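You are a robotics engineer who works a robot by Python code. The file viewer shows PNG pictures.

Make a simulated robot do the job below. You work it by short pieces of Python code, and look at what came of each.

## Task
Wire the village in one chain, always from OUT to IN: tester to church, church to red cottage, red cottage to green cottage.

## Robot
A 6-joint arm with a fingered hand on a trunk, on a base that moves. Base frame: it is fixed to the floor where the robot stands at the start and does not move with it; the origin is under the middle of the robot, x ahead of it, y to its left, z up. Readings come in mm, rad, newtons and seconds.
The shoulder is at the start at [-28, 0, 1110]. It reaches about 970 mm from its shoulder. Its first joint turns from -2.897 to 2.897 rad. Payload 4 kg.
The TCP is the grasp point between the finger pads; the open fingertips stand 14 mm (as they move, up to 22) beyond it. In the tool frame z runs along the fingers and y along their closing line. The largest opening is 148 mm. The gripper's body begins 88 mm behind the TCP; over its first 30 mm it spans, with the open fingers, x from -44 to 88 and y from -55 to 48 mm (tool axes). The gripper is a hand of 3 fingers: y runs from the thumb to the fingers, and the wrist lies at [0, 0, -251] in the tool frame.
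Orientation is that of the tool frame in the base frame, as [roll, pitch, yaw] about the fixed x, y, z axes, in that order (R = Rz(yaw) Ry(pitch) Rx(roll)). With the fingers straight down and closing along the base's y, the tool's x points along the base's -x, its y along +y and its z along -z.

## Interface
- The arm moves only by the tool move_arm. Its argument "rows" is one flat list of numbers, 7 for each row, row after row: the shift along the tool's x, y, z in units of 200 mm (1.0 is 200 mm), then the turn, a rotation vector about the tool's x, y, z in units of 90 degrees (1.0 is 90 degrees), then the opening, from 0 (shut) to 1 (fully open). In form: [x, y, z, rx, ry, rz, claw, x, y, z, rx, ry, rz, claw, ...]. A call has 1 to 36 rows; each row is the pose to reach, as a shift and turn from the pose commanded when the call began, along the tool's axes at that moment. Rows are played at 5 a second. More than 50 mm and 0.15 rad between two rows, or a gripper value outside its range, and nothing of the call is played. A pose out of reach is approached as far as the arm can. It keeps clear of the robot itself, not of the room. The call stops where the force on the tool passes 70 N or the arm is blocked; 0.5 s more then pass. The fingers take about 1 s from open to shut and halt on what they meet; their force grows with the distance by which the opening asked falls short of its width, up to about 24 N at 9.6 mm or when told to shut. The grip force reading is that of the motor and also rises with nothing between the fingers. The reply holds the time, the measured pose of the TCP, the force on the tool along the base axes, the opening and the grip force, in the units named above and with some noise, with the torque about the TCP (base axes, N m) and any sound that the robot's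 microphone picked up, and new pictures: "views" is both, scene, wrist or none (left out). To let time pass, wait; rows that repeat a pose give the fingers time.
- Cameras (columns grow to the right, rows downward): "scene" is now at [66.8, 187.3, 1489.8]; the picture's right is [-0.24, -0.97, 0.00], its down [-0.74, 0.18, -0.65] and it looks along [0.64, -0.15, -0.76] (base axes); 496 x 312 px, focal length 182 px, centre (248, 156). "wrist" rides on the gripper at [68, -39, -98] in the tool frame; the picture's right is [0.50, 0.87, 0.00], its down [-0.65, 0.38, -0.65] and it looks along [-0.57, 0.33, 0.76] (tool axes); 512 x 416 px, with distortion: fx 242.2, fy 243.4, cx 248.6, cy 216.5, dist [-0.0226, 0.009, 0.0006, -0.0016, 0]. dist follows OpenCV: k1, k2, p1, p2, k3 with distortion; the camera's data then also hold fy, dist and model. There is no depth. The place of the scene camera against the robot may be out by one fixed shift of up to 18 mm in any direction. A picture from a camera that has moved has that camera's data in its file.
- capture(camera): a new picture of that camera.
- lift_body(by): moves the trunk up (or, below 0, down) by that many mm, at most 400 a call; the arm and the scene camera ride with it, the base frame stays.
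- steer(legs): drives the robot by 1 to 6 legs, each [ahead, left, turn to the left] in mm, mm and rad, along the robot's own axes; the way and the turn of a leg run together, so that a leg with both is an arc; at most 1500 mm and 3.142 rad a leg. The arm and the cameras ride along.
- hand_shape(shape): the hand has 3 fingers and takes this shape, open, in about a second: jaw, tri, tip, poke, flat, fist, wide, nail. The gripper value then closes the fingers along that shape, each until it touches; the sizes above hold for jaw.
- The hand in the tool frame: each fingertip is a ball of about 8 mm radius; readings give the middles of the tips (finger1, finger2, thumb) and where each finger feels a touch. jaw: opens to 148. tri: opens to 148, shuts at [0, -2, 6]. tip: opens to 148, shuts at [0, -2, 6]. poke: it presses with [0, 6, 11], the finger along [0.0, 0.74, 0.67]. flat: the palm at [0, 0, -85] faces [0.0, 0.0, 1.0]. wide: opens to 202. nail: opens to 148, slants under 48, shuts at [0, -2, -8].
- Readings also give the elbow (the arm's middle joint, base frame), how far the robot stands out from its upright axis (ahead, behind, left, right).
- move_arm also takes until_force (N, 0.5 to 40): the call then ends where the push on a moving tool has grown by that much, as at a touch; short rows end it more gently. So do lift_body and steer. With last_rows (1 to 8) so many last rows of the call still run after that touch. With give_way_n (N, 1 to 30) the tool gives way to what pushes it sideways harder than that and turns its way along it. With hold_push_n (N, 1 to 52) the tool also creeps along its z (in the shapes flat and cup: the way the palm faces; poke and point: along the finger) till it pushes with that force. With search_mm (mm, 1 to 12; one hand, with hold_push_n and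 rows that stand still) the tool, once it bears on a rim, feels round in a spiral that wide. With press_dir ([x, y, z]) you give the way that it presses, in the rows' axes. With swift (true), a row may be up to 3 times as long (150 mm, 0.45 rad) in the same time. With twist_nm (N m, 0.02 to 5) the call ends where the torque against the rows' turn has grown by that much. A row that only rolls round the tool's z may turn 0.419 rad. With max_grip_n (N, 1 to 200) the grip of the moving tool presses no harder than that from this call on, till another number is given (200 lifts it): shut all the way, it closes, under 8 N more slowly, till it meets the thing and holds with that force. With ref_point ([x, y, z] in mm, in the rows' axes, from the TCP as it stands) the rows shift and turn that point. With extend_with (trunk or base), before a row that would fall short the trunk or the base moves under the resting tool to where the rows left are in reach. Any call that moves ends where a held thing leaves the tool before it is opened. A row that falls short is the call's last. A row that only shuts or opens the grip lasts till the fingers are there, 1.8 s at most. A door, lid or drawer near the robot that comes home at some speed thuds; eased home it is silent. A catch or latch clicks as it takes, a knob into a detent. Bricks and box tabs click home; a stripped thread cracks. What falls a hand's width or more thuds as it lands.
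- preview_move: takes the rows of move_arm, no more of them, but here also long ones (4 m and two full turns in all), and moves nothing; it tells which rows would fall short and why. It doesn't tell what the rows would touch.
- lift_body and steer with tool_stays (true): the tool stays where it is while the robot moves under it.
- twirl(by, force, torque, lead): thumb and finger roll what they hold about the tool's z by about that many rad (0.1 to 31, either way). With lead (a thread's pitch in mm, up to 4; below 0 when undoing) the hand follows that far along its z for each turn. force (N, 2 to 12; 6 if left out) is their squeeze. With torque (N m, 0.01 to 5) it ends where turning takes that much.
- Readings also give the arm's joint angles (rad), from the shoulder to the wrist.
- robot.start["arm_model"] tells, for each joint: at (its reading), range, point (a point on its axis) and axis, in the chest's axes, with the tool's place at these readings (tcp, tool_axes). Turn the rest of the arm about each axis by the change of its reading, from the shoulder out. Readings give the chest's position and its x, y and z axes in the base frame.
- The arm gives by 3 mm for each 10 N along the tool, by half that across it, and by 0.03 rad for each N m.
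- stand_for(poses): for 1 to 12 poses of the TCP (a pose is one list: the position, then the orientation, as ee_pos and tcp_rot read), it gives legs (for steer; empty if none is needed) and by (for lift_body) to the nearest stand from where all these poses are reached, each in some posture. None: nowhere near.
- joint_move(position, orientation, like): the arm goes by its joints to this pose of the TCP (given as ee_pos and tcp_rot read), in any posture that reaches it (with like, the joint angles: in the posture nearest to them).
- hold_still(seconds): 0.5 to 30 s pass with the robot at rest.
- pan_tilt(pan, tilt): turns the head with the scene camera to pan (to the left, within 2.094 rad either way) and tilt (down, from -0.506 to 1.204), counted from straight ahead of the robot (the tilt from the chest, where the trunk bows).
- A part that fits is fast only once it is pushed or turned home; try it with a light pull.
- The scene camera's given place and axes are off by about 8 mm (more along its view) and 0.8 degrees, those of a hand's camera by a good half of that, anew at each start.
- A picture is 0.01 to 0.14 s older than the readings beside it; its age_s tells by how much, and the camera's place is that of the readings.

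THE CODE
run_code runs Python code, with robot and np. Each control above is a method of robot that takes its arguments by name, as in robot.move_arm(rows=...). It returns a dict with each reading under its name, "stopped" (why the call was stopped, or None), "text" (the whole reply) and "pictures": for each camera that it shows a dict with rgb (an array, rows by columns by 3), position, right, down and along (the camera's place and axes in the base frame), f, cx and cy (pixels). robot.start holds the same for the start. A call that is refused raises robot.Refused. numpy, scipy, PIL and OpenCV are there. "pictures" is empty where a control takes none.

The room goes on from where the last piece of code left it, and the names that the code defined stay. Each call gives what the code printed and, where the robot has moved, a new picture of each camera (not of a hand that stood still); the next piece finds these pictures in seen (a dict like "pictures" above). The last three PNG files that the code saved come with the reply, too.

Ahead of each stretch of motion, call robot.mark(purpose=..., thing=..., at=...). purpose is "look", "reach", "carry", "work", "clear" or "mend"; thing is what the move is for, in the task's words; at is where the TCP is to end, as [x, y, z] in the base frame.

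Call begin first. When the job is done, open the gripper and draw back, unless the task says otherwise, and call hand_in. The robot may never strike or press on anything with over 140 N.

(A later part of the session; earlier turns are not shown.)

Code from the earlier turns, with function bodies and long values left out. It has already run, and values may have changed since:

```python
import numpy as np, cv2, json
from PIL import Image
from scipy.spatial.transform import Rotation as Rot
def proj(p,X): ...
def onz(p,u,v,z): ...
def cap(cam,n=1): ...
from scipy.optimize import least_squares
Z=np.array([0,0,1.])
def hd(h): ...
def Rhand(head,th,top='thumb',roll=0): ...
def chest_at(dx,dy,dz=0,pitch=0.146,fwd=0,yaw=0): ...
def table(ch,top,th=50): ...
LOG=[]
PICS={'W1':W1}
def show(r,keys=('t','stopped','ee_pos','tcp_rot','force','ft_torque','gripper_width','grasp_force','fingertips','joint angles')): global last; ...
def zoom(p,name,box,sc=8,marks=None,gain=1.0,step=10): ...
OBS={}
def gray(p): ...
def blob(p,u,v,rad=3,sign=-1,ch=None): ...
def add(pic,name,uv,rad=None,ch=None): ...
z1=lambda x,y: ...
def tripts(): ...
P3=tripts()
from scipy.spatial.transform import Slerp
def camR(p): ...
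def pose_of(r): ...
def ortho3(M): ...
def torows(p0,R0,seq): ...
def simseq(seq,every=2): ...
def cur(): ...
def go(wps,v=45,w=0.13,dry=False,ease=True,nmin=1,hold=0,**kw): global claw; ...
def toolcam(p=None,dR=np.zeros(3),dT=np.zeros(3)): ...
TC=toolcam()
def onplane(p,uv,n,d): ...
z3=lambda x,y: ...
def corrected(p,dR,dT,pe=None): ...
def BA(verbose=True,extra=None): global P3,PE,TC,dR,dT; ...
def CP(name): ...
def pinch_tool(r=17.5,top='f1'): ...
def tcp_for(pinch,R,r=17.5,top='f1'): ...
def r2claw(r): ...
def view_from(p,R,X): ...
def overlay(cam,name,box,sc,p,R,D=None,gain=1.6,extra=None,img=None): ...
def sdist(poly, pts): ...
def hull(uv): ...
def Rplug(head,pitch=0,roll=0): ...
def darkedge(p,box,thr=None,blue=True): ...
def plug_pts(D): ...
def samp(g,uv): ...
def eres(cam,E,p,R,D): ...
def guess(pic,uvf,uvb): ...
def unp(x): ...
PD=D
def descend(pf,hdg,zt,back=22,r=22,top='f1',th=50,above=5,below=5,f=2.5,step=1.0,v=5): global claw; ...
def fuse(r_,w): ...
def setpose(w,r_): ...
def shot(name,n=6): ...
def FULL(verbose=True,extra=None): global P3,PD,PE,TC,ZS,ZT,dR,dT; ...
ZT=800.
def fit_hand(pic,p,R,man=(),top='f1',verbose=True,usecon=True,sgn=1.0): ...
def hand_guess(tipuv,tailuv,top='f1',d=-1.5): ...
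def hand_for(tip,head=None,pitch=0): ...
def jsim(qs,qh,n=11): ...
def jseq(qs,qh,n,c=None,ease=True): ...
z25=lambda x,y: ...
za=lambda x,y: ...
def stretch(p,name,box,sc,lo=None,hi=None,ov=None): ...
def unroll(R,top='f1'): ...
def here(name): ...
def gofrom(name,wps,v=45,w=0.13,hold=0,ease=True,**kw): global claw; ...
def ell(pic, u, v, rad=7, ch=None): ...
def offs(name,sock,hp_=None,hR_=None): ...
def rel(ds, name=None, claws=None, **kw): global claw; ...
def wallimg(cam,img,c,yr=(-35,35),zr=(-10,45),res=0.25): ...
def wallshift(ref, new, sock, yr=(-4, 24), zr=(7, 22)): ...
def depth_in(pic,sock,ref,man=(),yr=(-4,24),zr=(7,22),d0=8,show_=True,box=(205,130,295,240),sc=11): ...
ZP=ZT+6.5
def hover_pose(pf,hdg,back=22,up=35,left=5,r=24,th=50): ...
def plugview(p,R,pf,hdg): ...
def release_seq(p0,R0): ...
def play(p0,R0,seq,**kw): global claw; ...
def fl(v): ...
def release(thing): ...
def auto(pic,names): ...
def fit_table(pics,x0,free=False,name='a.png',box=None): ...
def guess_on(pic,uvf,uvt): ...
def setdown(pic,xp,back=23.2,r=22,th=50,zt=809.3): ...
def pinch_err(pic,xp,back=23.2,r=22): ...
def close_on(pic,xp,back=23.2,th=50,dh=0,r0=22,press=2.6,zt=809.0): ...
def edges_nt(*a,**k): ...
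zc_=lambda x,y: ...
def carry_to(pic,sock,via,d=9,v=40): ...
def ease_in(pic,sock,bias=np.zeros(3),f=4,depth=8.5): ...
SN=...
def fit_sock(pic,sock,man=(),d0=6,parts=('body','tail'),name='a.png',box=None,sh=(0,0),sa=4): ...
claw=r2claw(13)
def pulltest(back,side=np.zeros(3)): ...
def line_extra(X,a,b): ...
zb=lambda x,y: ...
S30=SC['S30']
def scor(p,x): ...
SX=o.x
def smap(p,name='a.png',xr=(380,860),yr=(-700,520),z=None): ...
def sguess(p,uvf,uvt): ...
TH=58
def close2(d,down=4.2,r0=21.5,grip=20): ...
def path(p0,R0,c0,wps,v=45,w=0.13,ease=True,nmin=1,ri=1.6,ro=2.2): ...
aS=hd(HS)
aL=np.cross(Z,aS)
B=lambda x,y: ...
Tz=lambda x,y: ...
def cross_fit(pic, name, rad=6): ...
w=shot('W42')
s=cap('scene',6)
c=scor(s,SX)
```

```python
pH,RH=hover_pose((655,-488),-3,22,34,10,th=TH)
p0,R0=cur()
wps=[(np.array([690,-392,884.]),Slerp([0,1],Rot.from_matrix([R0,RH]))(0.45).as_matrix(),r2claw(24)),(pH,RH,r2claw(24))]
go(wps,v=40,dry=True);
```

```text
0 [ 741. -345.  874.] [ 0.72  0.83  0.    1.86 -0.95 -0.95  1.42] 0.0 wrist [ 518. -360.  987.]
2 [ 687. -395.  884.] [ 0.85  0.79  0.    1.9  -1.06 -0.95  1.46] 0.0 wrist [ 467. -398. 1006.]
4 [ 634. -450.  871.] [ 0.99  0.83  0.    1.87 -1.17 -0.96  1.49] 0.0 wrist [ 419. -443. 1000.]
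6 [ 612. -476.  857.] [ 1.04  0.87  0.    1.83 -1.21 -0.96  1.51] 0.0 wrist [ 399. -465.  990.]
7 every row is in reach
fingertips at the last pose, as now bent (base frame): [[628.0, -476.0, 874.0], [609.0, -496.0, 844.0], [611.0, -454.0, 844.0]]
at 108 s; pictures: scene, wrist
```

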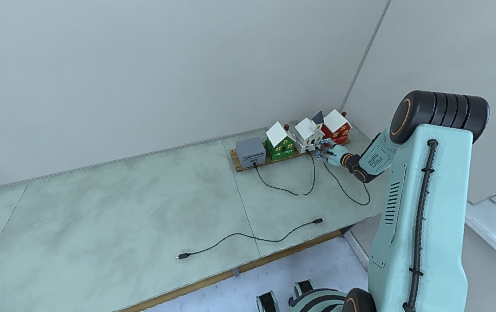

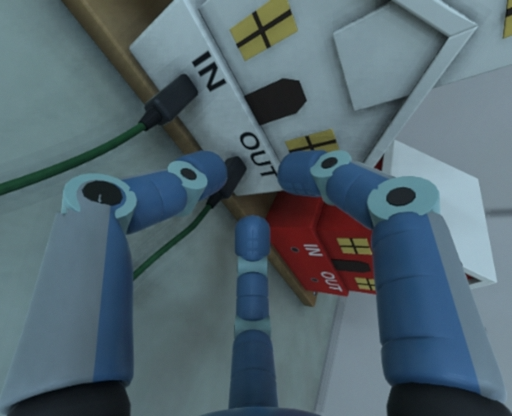

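```python
robot.mark(purpose='reach',thing='free plug of the cable from the church OUT',at=fl(pH))
go(wps,v=40)
w=shot('W43');Image.fromarray(np.clip(cv2.resize(w['rgbf'],None,fx=2,fy=2,interpolation=cv2.INTER_CUBIC)*1.3,0,255).astype(np.uint8)).save('a.png')
```

```text
t: 110.0
ee_pos: [610.2, -476.9, 857.8]
tcp_rot: [2.467, -0.827, 0.772]
force: [0.7, -0.2, -0.4]
ft_torque: [-0.01, 0.05, 0.0]
gripper_width: 32.6
grasp_force: 0.1
shape: jaw
fingertips: [[21.2, 11.9, 5.4], [-21.1, 13.0, 5.6], [0.4, -24.2, 6.4]]
joint angles: [1.045, 0.869, 0.0, 1.831, -1.218, -0.956, 1.511]
elbow: [350.1, -307.8, 1298.3]
joints allow a turn about the tool's z of: [1.396, -4.363]
trunk travel left (down, up): [-261.0, 56.0]
robot x, y, heading: [194.7, -39.5, -0.0]
stands out: [443.0, 287.0, 350.0, 496.0]
chest position: [135.1, -40.7, 1114.1]
chest axes: [[0.9893, 0.0024, -0.146], [-0.0024, 1.0, 0.0001], [0.146, 0.0003, 0.9893]]
head pan, tilt: [-0.237, 0.859]
at 110 s; pictures: scene, wrist, a.png
```

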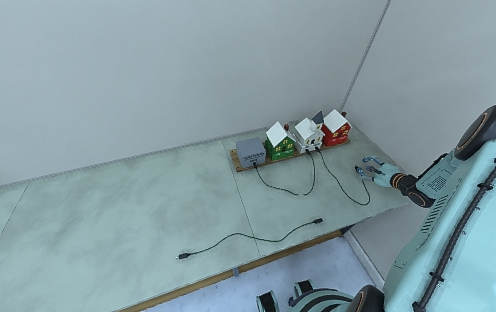

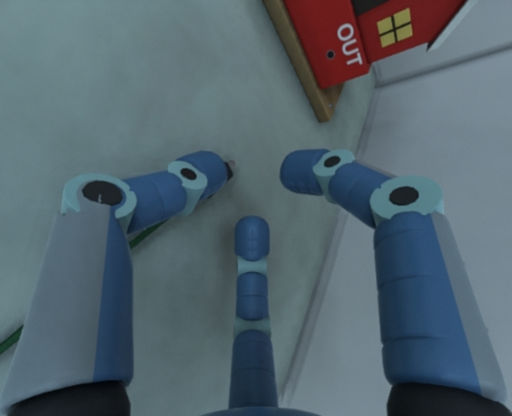

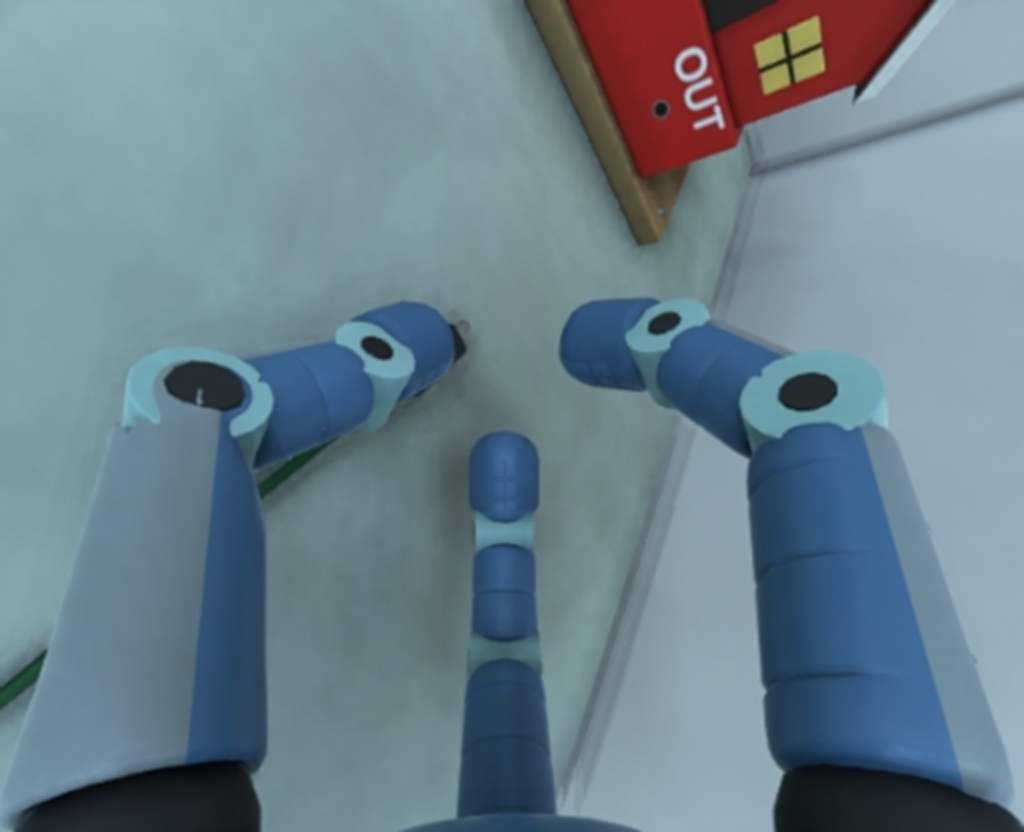

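```python
s=cap('scene',6)
zoom(w,'a.png',(120,140,260,260),7,gain=1.6)
zoom(s,'b.png',(340,150,400,210),14,gain=1.3)
cw=CP('W43')
print('tip',onz(cw,232.5,163.5,ZP).round(1))
for uv in [(160,224.5),(145,234),(131,245),(23,330),(0,348)]: print(uv,onz(cw,*uv,ZT+2.2).round(1),onz(cw,*uv,ZP).round(1))
print('redOUT',proj(cw,P3['redOUT']))
```

```text
tip [ 654.9 -486.1  805.7]
(160, 224.5) [ 586.8 -470.   801.5] [ 585.7 -468.2  805.7]
(145, 234) [ 577.2 -466.1  801.5] [ 576.4 -464.3  805.7]
(131, 245) [ 568.1 -463.4  801.5] [ 567.6 -461.7  805.7]
(23, 330) [ 516.2 -448.2  801.5] [ 517.3 -447.   805.7]
(0, 348) [ 508.3 -445.9  801.5] [ 509.6 -444.8  805.7]
redOUT [[329.971  54.217]]
at 110 s; pictures: a.png, b.png
```

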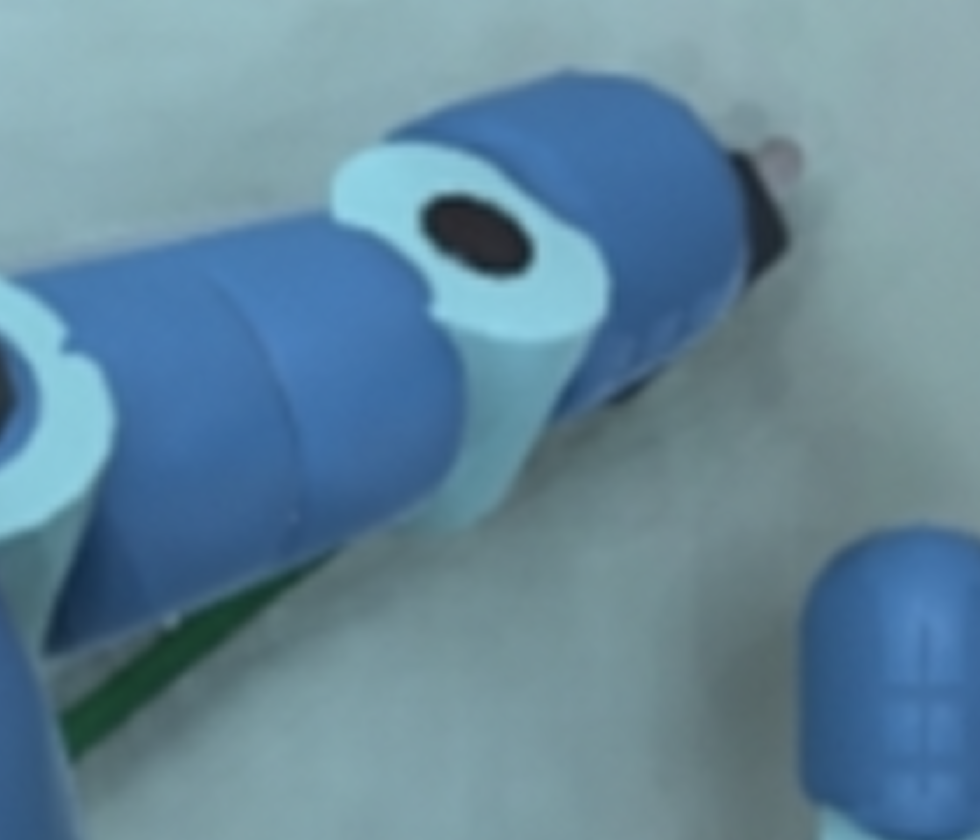

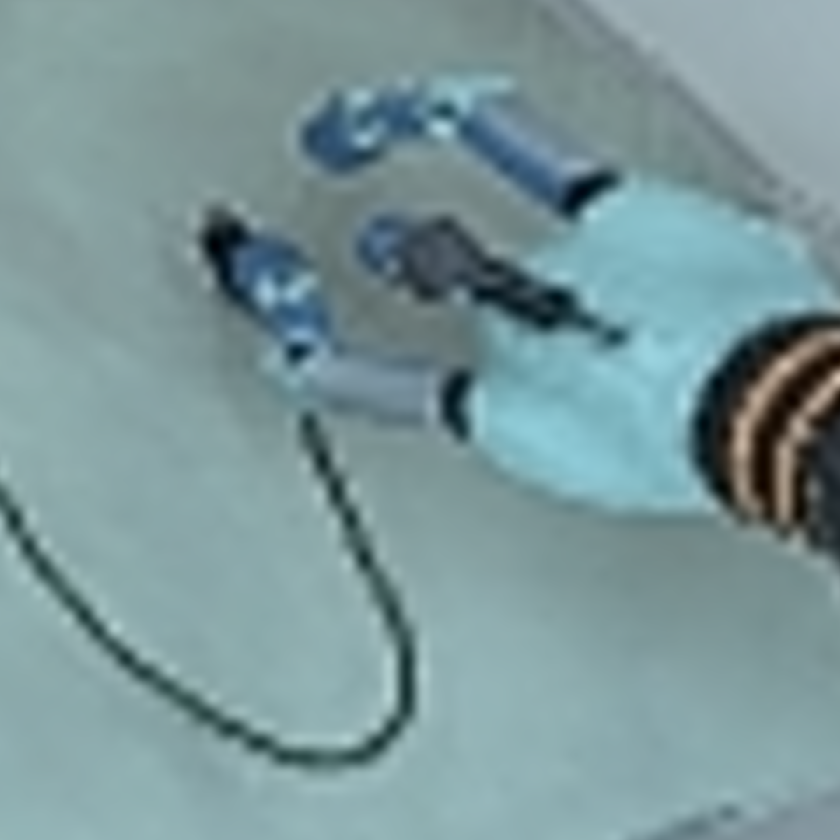

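```python
def Zm(box,sc,pts): return [np.array([box[0]+u/sc,box[1]+v/sc]) for u,v in pts]
bx=(120,140,260,260)
man=[('barrel',u) for u in Zm(bx,7,[(803,160),(795,143),(778,138),(793,180)])]+[('body',u) for u in Zm(bx,7,[(752,155),(772,195),(790,238),(775,262),(752,284),(640,392),(622,403)])]
def fit_man(pic,x0,man,name='a.png',box=None):
    cam=CP(pic);pose=lambda x:(np.array([x[0],x[1],ZT+PD['H']/2]),Rplug(x[2]))
    o=least_squares(lambda x:eres(cam,man,*pose(x),PD)/.4,x0,loss='soft_l1',f_scale=1.5);x=o.x
    print(x.round(1),np.sqrt(np.diag(np.linalg.inv(o.jac.T@o.jac))).round(1),(o.fun*.4).round(1))
    c=proj(cam,pose(x)[0]-pose(x)[1][:,0]*15)[0].astype(int)
    overlay(cam,name,box or (c[0]-60,c[1]-40,c[0]+40,c[1]+60),9,*pose(x),extra=[uv for _,uv in man],gain=1.8);return x
xp=fit_man('W43',[646,-484,-12],man)
```

```text
[ 647.6 -483.6  -13. ] [0.2 0.2 0.5] [ 0.5  0.1  0.3 -0.1 -0.1  0.   0.1 -0.2 -0.3 -0.3 -0.1]
at 110 s; pictures: a.png
```

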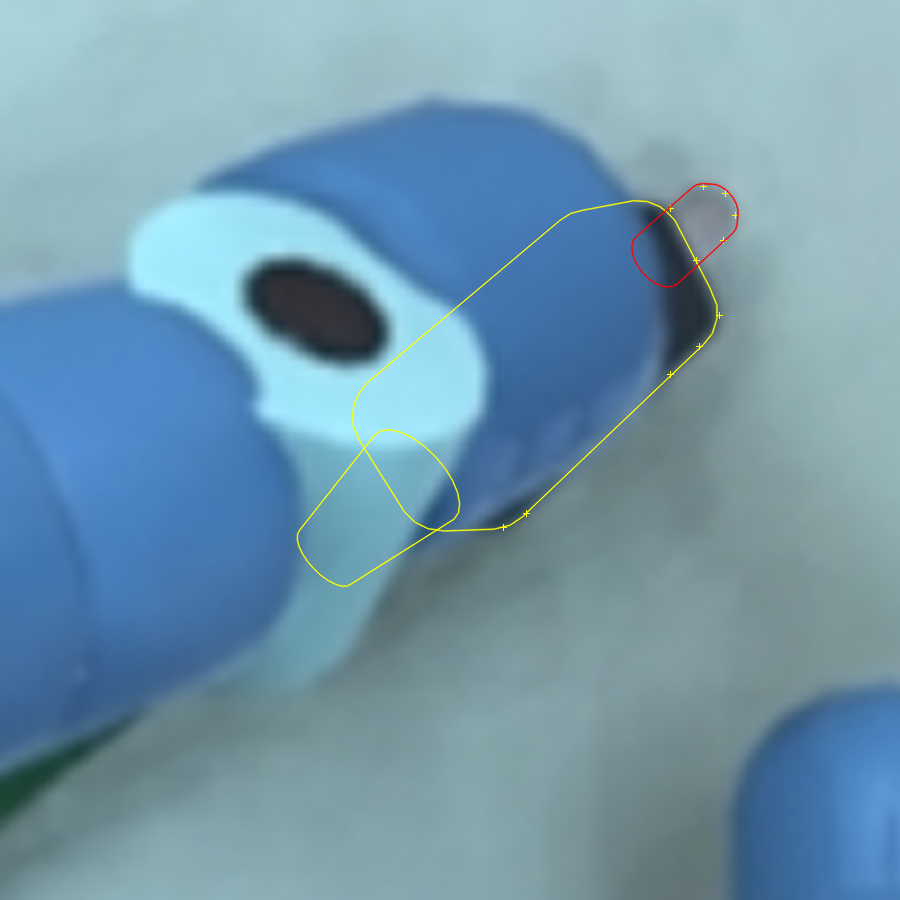

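```python
R_=Rhand(xp[2],TH,'f1');t_=tcp_for(np.array([xp[0],xp[1],808.2])-hd(xp[2])*22.5,R_,21.5)
robot.mark(purpose='reach',thing='free plug of the cable from the church OUT',at=fl(t_-Z*4.5))
setdown('W43',xp,back=22.5,r=21.5,th=TH,zt=808.2)
w=shot('W44');xp2=fit_table(['W44'],xp);d=pinch_err('W44',xp2,22.5,21.5)
```

```text
t: 111.5
ee_pos: [627.8, -477.5, 820.8]
tcp_rot: [2.462, -0.823, 0.608]
force: [-0.2, -1.0, 0.4]
ft_torque: [-0.02, 0.0, -0.03]
gripper_width: 26.5
grasp_force: 0.1
shape: jaw
fingertips: [[18.9, 10.2, 6.1], [-17.5, 10.7, 6.7], [0.4, -20.9, 5.8]]
touch: [-, -, [-5.2, -21.8, 14.8]]
joint angles: [0.956, 0.929, 0.0, 1.861, -0.899, -0.913, 1.379]
elbow: [375.2, -303.4, 1273.6]
joints allow a turn about the tool's z of: [1.571, -4.363]
trunk travel left (down, up): [-261.0, 56.0]
robot x, y, heading: [194.7, -39.5, -0.0]
stands out: [461.0, 287.0, 350.0, 487.0]
chest position: [135.1, -40.6, 1114.2]
chest axes: [[0.9893, 0.0023, -0.1459], [-0.0023, 1.0, -0.0001], [0.1459, 0.0004, 0.9893]]
head pan, tilt: [-0.237, 0.859]
plug [ 648.  -483.2  -13.9    0.    -0.    -0. ] cost 17.7 [102]
pinch [ 627.2 -477.7  808. ] err ahead -1.0 left -0.3 up 1.0
at 112 s; pictures: scene, wrist, a.png
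```

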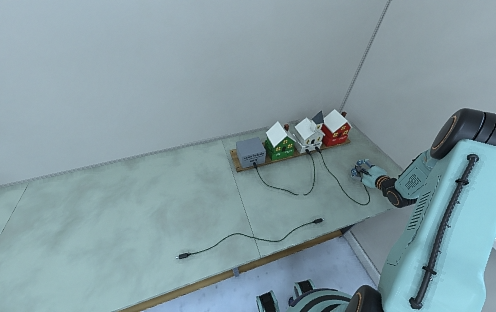

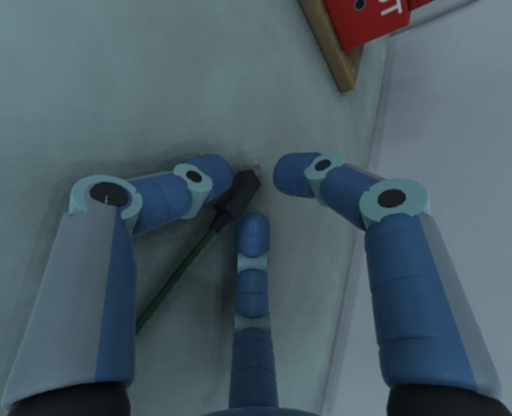

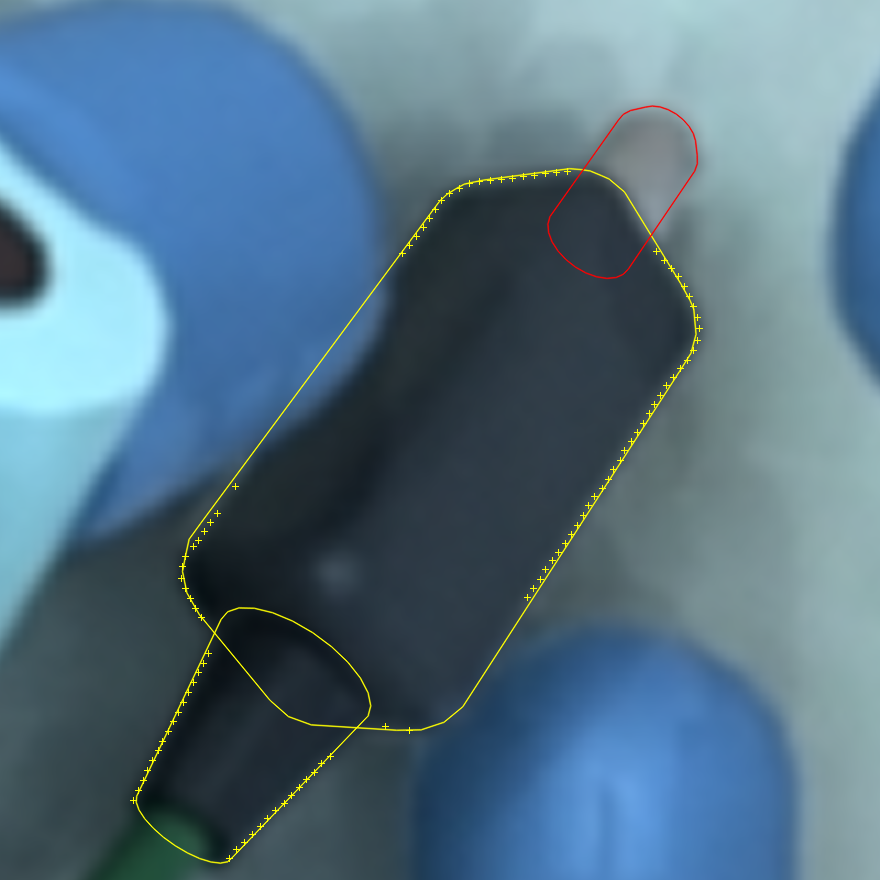

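```python
close2(d,down=4.6)
w=shot('W45');p,R=here('W45')
hp=R.T@(np.array([xp2[0],xp2[1],ZP])-p);hR=R.T@Rplug(xp2[2])
hp,hR,E=fit_hand('W45',hp,hR)
overlay(TC,'a.png',(200,150,290,250),9,hp,hR,img=w,extra=[uv for _,uv in E],gain=2);
```

```text
t: 113.4
ee_pos: [627.2, -477.3, 816.7]
tcp_rot: [2.458, -0.823, 0.609]
force: [0.4, -0.4, 2.7]
mean force: [0.0, 0.49, 2.45]
ft_torque: [0.0, -0.09, 0.03]
gripper_width: 19.3
grasp_force: 19.8
shape: jaw
fingertips: [[4.2, 2.3, -0.7], [-9.0, 8.3, 3.0], [0.4, -13.7, 2.4]]
touch: [[-0.2, 2.1, 8.1], [-9.0, 3.2, 3.1], [-2.8, -8.8, 4.0]]
joint angles: [0.956, 0.939, 0.0, 1.857, -0.895, -0.92, 1.372]
elbow: [378.8, -306.2, 1271.5]
joints allow a turn about the tool's z of: [1.571, -4.363]
trunk travel left (down, up): [-261.0, 56.0]
robot x, y, heading: [194.7, -39.5, -0.0]
stands out: [450.0, 287.0, 350.0, 484.0]
chest position: [135.0, -40.5, 1114.1]
chest axes: [[0.9893, 0.0023, -0.1459], [-0.0024, 1.0, -0.0001], [0.1459, 0.0005, 0.9893]]
head pan, tilt: [-0.237, 0.859]
front [ 2.9  1.1 23.9] tip [ 7.   3.2 31.5] lean 59.0 skew -1.5 roll 0.1 pinch in plug [-22.4   0.3   3.9] sd [0.4 0.3 0.9] [1.  1.1 1.9] cost 10.4 54
at 113 s; pictures: scene, wrist, a.png
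```

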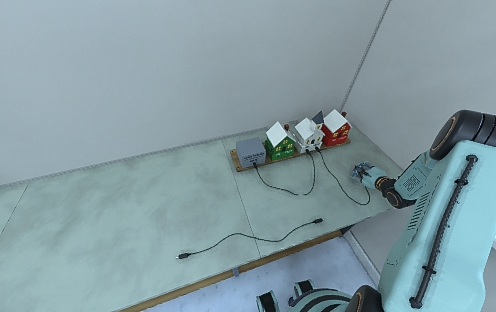

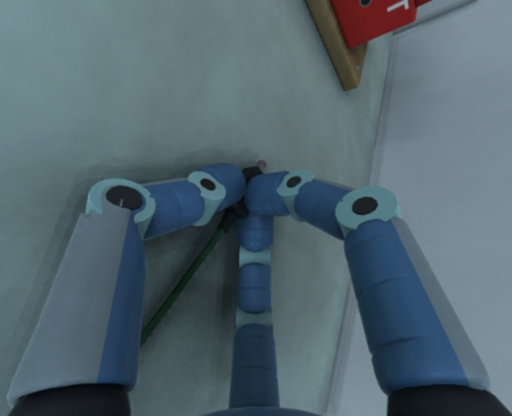

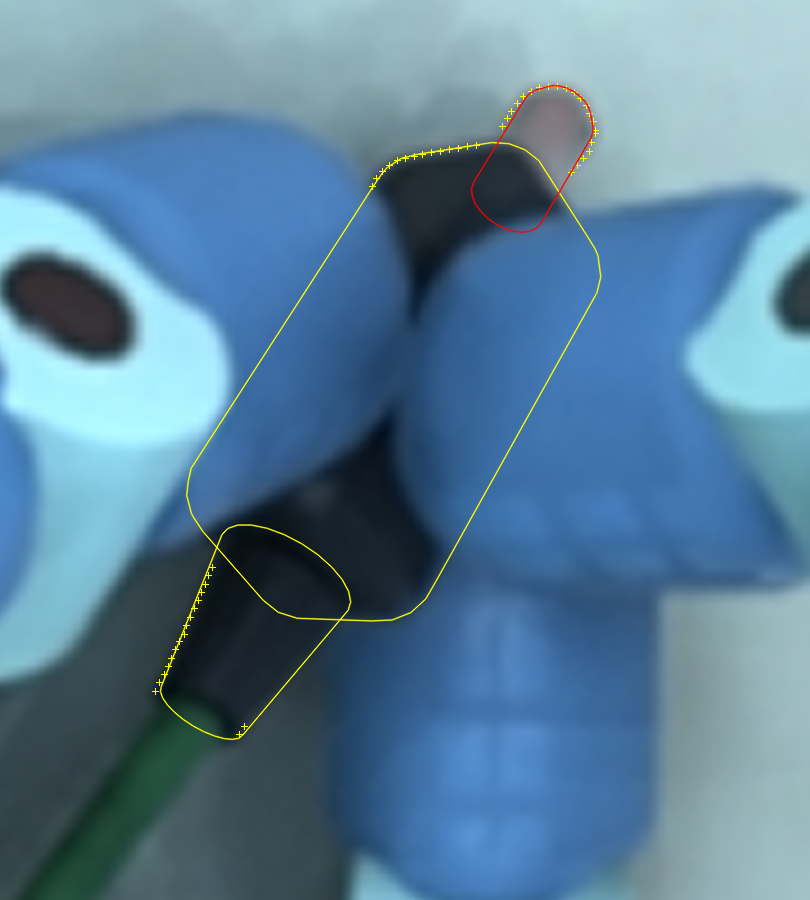

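```python
hR=unroll(hR)
p0,R0=here('W45');pT,RT=hand_for(P3['redIN']-aS*10);print(pT)
robot.mark(purpose='carry',thing='plug to the red cottage IN',at=fl(pT))
Rm=Slerp([0,1],Rot.from_matrix([R0,RT]))
carry_to('W45','redIN',[(p0+Z*14+aS*1,R0,claw),(p0+Z*36+aS*28+aL*6,Rm(.3).as_matrix(),claw)],d=10,v=24)
w=shot('W46');auto('W46',[('redIN',8,0)])
hp1,hR1,E=fit_hand('W46',hp,hR)
overlay(TC,'a.png',(200,130,300,250),8,hp1,hR1,img=w,extra=[uv for _,uv in E]+[OBS[('W46','redIN')]],gain=1.8);
```

```text
[ 757.434 -439.258  846.948]
t: 115.6
ee_pos: [758.4, -438.2, 846.0]
tcp_rot: [2.451, -0.833, 0.877]
force: [-1.3, -0.3, -0.6]
ft_torque: [0.02, -0.01, 0.0]
gripper_width: 18.8
grasp_force: 14.1
shape: jaw
fingertips: [[2.8, 1.0, 0.0], [-10.9, 7.1, 3.8], [0.2, -14.0, 4.3]]
touch: [[-1.9, 1.1, 6.1], [-7.6, 2.2, 3.9], [-2.8, -10.4, 4.1]]
joint angles: [0.803, 0.974, 0.0, 1.532, -1.197, -0.824, 1.684]
elbow: [418.5, -275.8, 1252.1]
joints allow a turn about the tool's z of: [1.222, -4.712]
trunk travel left (down, up): [-261.0, 56.0]
robot x, y, heading: [194.7, -39.5, -0.0]
stands out: [579.0, 287.0, 350.0, 466.0]
chest position: [135.2, -40.7, 1114.1]
chest axes: [[0.9893, 0.0023, -0.146], [-0.0024, 1.0, 0.0], [0.146, 0.0003, 0.9893]]
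head pan, tilt: [-0.237, 0.859]
W46 redIN [0.7 0.4]
front [ 0.3  0.6 26.2] tip [ 3.7  2.7 34. ] lean 62.8 skew 0.4 roll 1.5 pinch in plug [-22.8   0.6   3.9] sd [0.5 0.3 1. ] [1.  1.7 2.6] cost 1.7 39
at 116 s; pictures: scene, wrist, a.png
```

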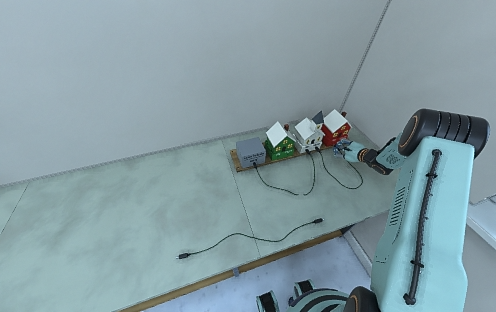

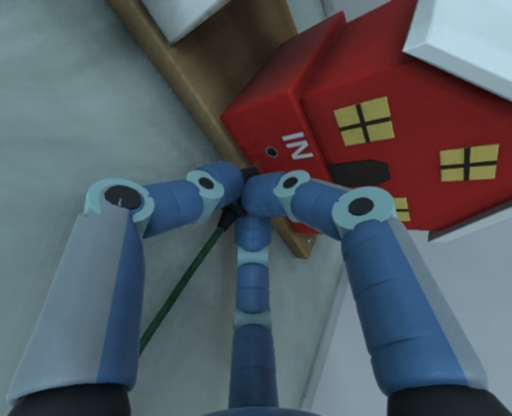

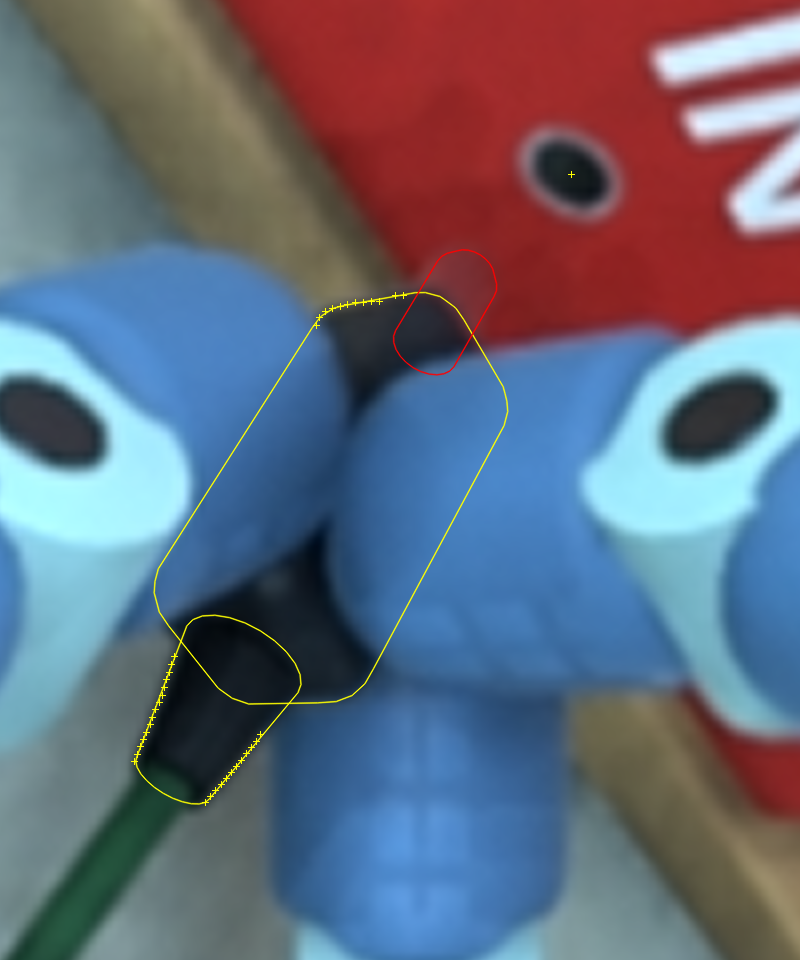

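```python
print([(round(l['t'],0),l['grasp_force'],l['gripper_width']) for l in LOG[-45:]])
im=w['rgbf'];bx=(235,140,290,190)
g=(im[...,2]+im[...,1])/2
ww=dict(w);ww['rgbf']=np.clip((np.stack([g]*3,-1)-12)*5,0,255)
overlay(TC,'a.png',bx,16,hp1,hR1,img=ww,gain=1);zoom(ww,'b.png',bx,16);
```

```text
[(4.0, 0.0, 88.9), (7.0, 0.0, 34.1), (8.0, 0.1, 34.1), (12.0, 0.1, 26.7), (14.0, 12.6, 14.9), (16.0, 17.1, 14.9), (19.0, 17.8, 15.0), (23.0, 17.0, 14.9), (25.0, 17.8, 14.9), (28.0, 17.8, 15.0), (30.0, 19.5, 15.8), (32.0, 20.5, 16.5), (34.0, 18.2, 14.9), (35.0, 16.9, 14.6), (37.0, 0.0, 32.5), (38.0, 0.0, 32.7), (40.0, 0.1, 27.3), (42.0, 23.7, 20.2), (44.0, 16.8, 18.1), (46.0, 24.2, 18.3), (49.0, 24.3, 18.3), (51.0, 8.3, 4.3), (52.0, 0.0, 10.1), (54.0, 0.0, 26.9), (56.0, 24.5, 19.1), (59.0, 23.9, 20.0), (60.0, 23.6, 19.1), (62.0, 0.1, 32.7), (66.0, 0.0, 33.5), (68.0, 0.0, 25.8), (70.0, 13.9, 15.8), (75.0, 13.6, 15.2), (85.0, 14.5, 16.2), (93.0, 14.0, 16.7), (96.0, 13.7, 16.0), (99.0, 13.7, 15.6), (101.0, 9.1, 15.1), (103.0, 19.6, 16.1), (105.0, 20.5, 16.9), (107.0, 20.0, 16.1), (108.0, 0.1, 32.5), (110.0, 0.1, 32.6), (112.0, 0.1, 26.5), (113.0, 19.8, 19.3), (116.0, 14.1, 18.8)]
at 116 s; pictures: a.png, b.png
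```

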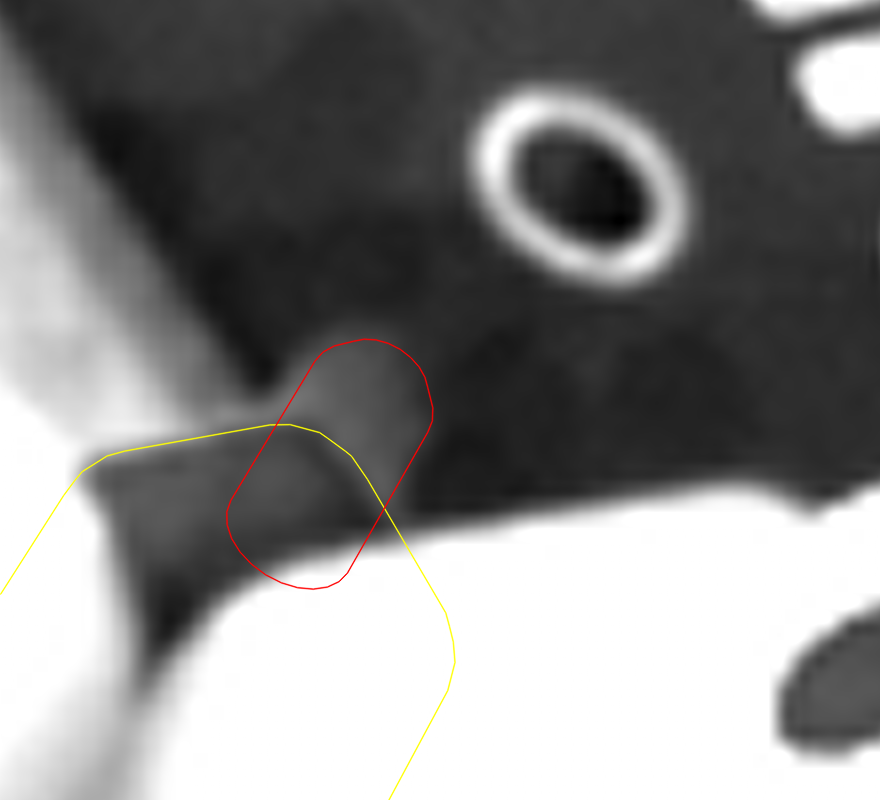

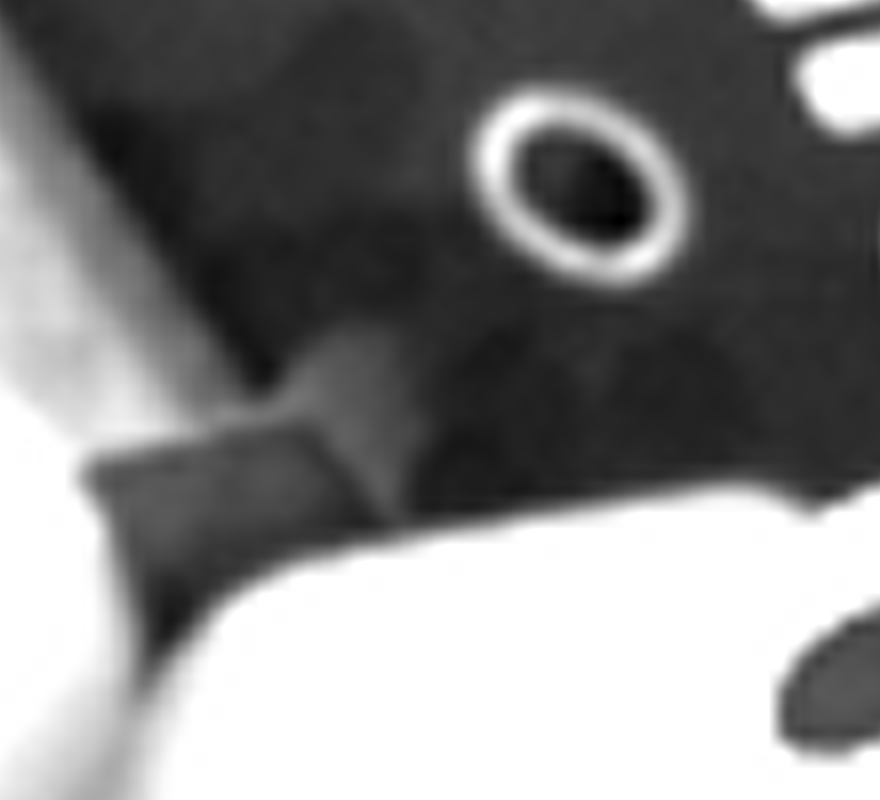

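```python
man=[('barrel',u) for u in Zm(bx,16,[(280,392),(303,355),(335,330),(372,324),(406,345),(428,400),(426,440),(408,488)])]+[('body',u) for u in Zm(bx,16,[(330,438),(360,472),(385,508)])]
FULL(verbose=False,extra=line_extra)
hp,hR,E=fit_hand('W46',hp1,hR1,man)
overlay(TC,'a.png',(200,130,300,250),8,hp,hR,img=w,extra=[uv for _,uv in E]+[OBS[('W46','redIN')]],gain=1.8);offs('W46','redIN');offs('W46','redIN',hp1,hR1)
```

```text
dR [-0.0069, 0.0022, -0.0022] [0.0013, 0.001, 0.0012] dT [-5.85  0.84  2.63] [0.44 0.31 0.66] cost 26.3 ZT 799.3 {'L': 29.99, 'W': 12.95, 'H': 12.87, 'rc': 3.41, 'Lb': 8.85, 'rb': 2.47, 'Ls': 9.72, 'rs0': 4.13, 'rs1': 2.57}
farL [801.3 379.2  83.2]
farR [ 736.5 -158.   -96.6]
nearR [ 453.8 -190.4  -90.7]
chIN [ 788.9 -282.2  837.4] [0.5 0.4 0.6]
chOUT [ 792.2 -336.   837.4] [0.6 0.4 0.6]
grIN [ 779.3 -127.5  837.3] [0.5 0.4 0.6]
grOUT [ 782.6 -181.4  837.3] [0.5 0.5 0.6]
redIN [ 798.5 -437.1  837.2] [0.6 0.6 0.6]
redOUT [ 801.8 -490.9  837.3] [0.7 0.8 0.6]
tester [771.7  -4.7 837.4] [0.5 0.4 0.6]
front [ 0.3  0.6 26.7] tip [ 4.   2.6 34.4] lean 61.6 skew -0.8 roll -0.2 pinch in plug [-23.1   1.    4.7] sd [0.3 0.2 0.7] [1.  1.3 2.1] cost 8.3 49
tip [ 789.9 -438.1  832. ] to socket: ahead 8.6 left 0.5 up 5.3 axis head 2.9 pitch -2.8
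tip [ 789.5 -438.3  832.1] to socket: ahead 9.1 left 0.7 up 5.2 axis head 1.7 pitch -4.0
at 116 s; pictures: a.png
```

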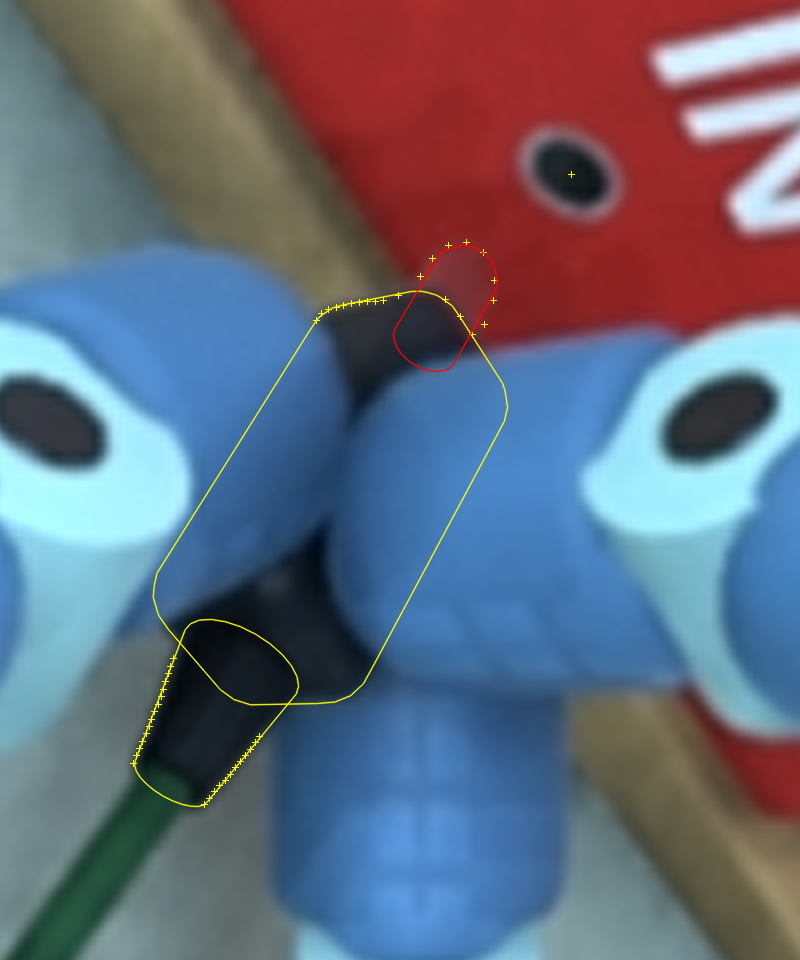

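```python
def line_up(pic,sock,d=2.5,bias=np.zeros(3)):
    p0,R0=here(pic);tipt=hp+hR[:,0]*PD['Lb'];tip=p0+R0@tipt;ax=R0@hR[:,0]
    rv=np.cross(ax,aS);c=P3[sock]+bias;d0=(c-tip)@aS;lat=(c-tip)-aS*d0;seq=[]
    for ta,tl in [(.15,.35),(.45,.75),(.8,1),(1,1)]:
        R=Rot.from_rotvec(rv*tl).as_matrix()@R0;seq.append((tip+aS*(d0-d)*ta+lat*tl-R@tipt,R,claw))
    robot.mark(purpose='work',thing='plug into '+SN[sock],at=fl(c+aS*9-R@tipt))
    return play(p0,R0,seq)
line_up('W46','redIN',2.5)
w=shot('W47');offs('W47','redIN')
def grey(w,lo=12,g=5):
    im=w['rgbf'];a=(im[...,2]+im[...,1])/2;ww=dict(w);ww['rgbf']=np.clip((np.stack([a]*3,-1)-lo)*g,0,255);return ww
cw=CP('W47');mk=[proj(cw,P3['redIN'])[0]]
overlay(TC,'a.png',(235,140,290,190),16,hp,hR,img=grey(w),gain=1,extra=mk);overlay(TC,'b.png',(200,130,300,250),8,hp,hR,img=w,gain=1.8,extra=mk);
```

```text
t: 116.9
ee_pos: [763.1, -438.9, 850.7]
tcp_rot: [2.394, -0.872, 0.928]
force: [1.2, 1.0, -0.1]
ft_torque: [-0.02, 0.03, -0.01]
gripper_width: 18.2
grasp_force: 13.7
shape: jaw
fingertips: [[2.8, 1.0, 0.0], [-11.3, 6.8, 4.7], [0.2, -14.0, 4.3]]
touch: [[-1.8, -0.3, 5.9], [-8.9, 2.2, 4.0], [-2.8, -10.6, 3.6]]
joint angles: [0.806, 0.993, 0.0, 1.518, -1.166, -0.876, 1.658]
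elbow: [417.8, -280.3, 1247.6]
joints allow a turn about the tool's z of: [1.222, -4.538]
trunk travel left (down, up): [-261.0, 56.0]
robot x, y, heading: [194.7, -39.5, -0.0]
stands out: [584.0, 287.0, 350.0, 468.0]
chest position: [135.2, -40.6, 1114.1]
chest axes: [[0.9893, 0.0023, -0.1461], [-0.0024, 1.0, 0.0], [0.1461, 0.0004, 0.9893]]
head pan, tilt: [-0.237, 0.859]
tip [ 795.6 -437.8  838.2] to socket: ahead 2.9 left 0.6 up -0.9 axis head 3.5 pitch 0.3
at 117 s; pictures: scene, wrist, a.png, b.png
```

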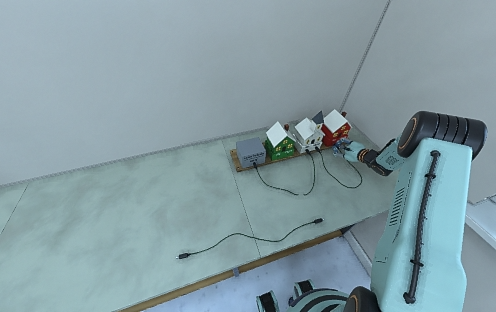

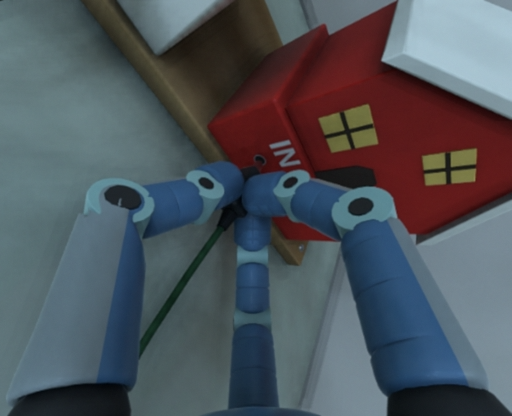

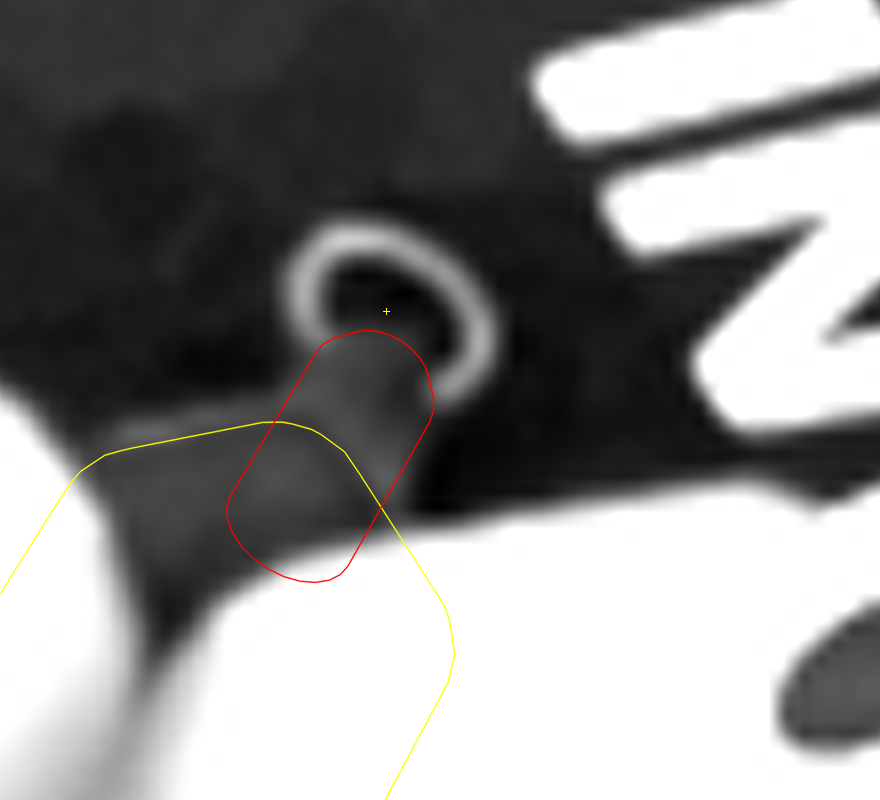

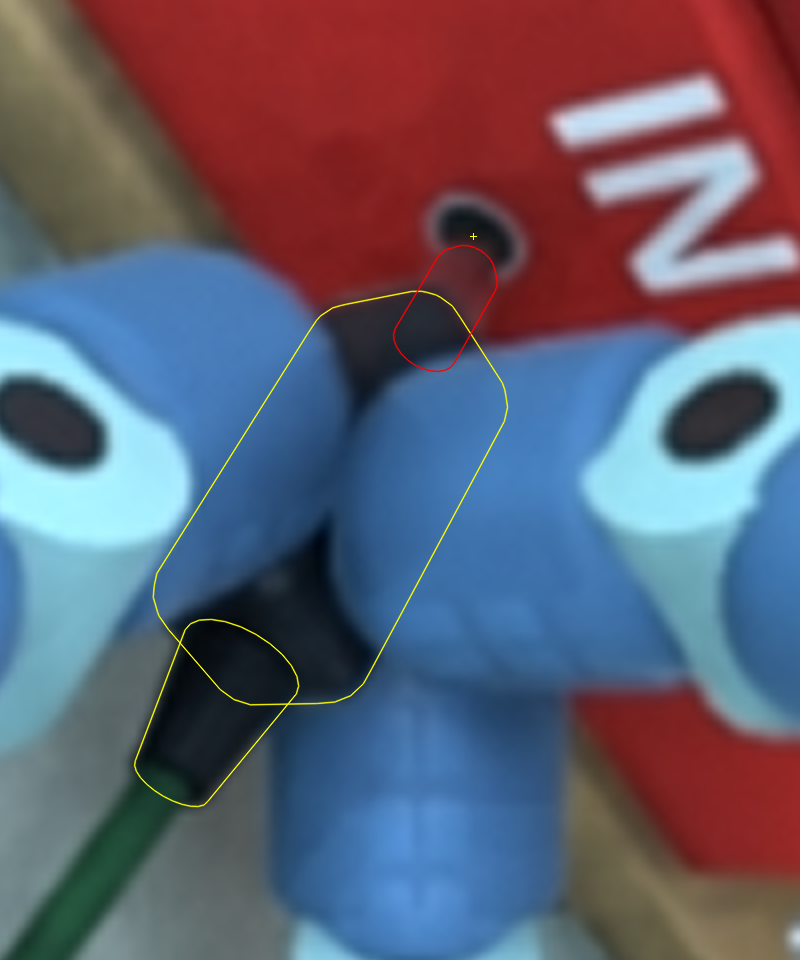

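```python
lat=aL*0.6-Z*0.9
r=rel([aS*d+lat*min(1,d/2) for d in np.arange(1.2,12,1.3)],until_force=4)
w=shot('W48');offs('W48','redIN')
cw=CP('W48');mk=[proj(cw,P3['redIN'])[0]]
overlay(TC,'b.png',(200,130,300,250),8,hp,hR,img=w,gain=1.8,extra=mk);zoom(grey(w),'a.png',(235,140,290,190),16);
```

```text
t: 119.0
ee_pos: [769.3, -438.1, 849.0]
tcp_rot: [2.394, -0.872, 0.928]
force: [-1.2, -1.2, 0.4]
ft_torque: [-0.03, -0.01, -0.01]
gripper_width: 19.2
grasp_force: 19.8
shape: jaw
fingertips: [[1.7, 1.3, -0.4], [-10.8, 6.3, 3.9], [-0.5, -12.6, 2.5]]
touch: [[1.8, -4.0, 7.1], [-9.6, 0.4, 5.6], [-2.3, -10.6, 2.8]]
joint angles: [0.796, 1.002, 0.0, 1.497, -1.166, -0.866, 1.67]
elbow: [421.6, -279.7, 1241.6]
joints allow a turn about the tool's z of: [1.222, -4.538]
trunk travel left (down, up): [-261.0, 56.0]
robot x, y, heading: [194.7, -39.5, -0.0]
stands out: [590.0, 287.0, 350.0, 468.0]
chest position: [135.1, -40.7, 1114.1]
chest axes: [[0.9893, 0.0024, -0.1459], [-0.0024, 1.0, 0.0], [0.1459, 0.0003, 0.9893]]
head pan, tilt: [-0.237, 0.859]
stopped in row 8: the force on the tool changed by as much as was asked; the commanded pose now lies on the row's line, as far along as the tool got
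tip [ 802.1 -437.4  837. ] to socket: ahead -3.5 left 0.5 up 0.2 axis head 3.4 pitch 0.2
at 119 s; pictures: scene, wrist, b.png, a.png
```

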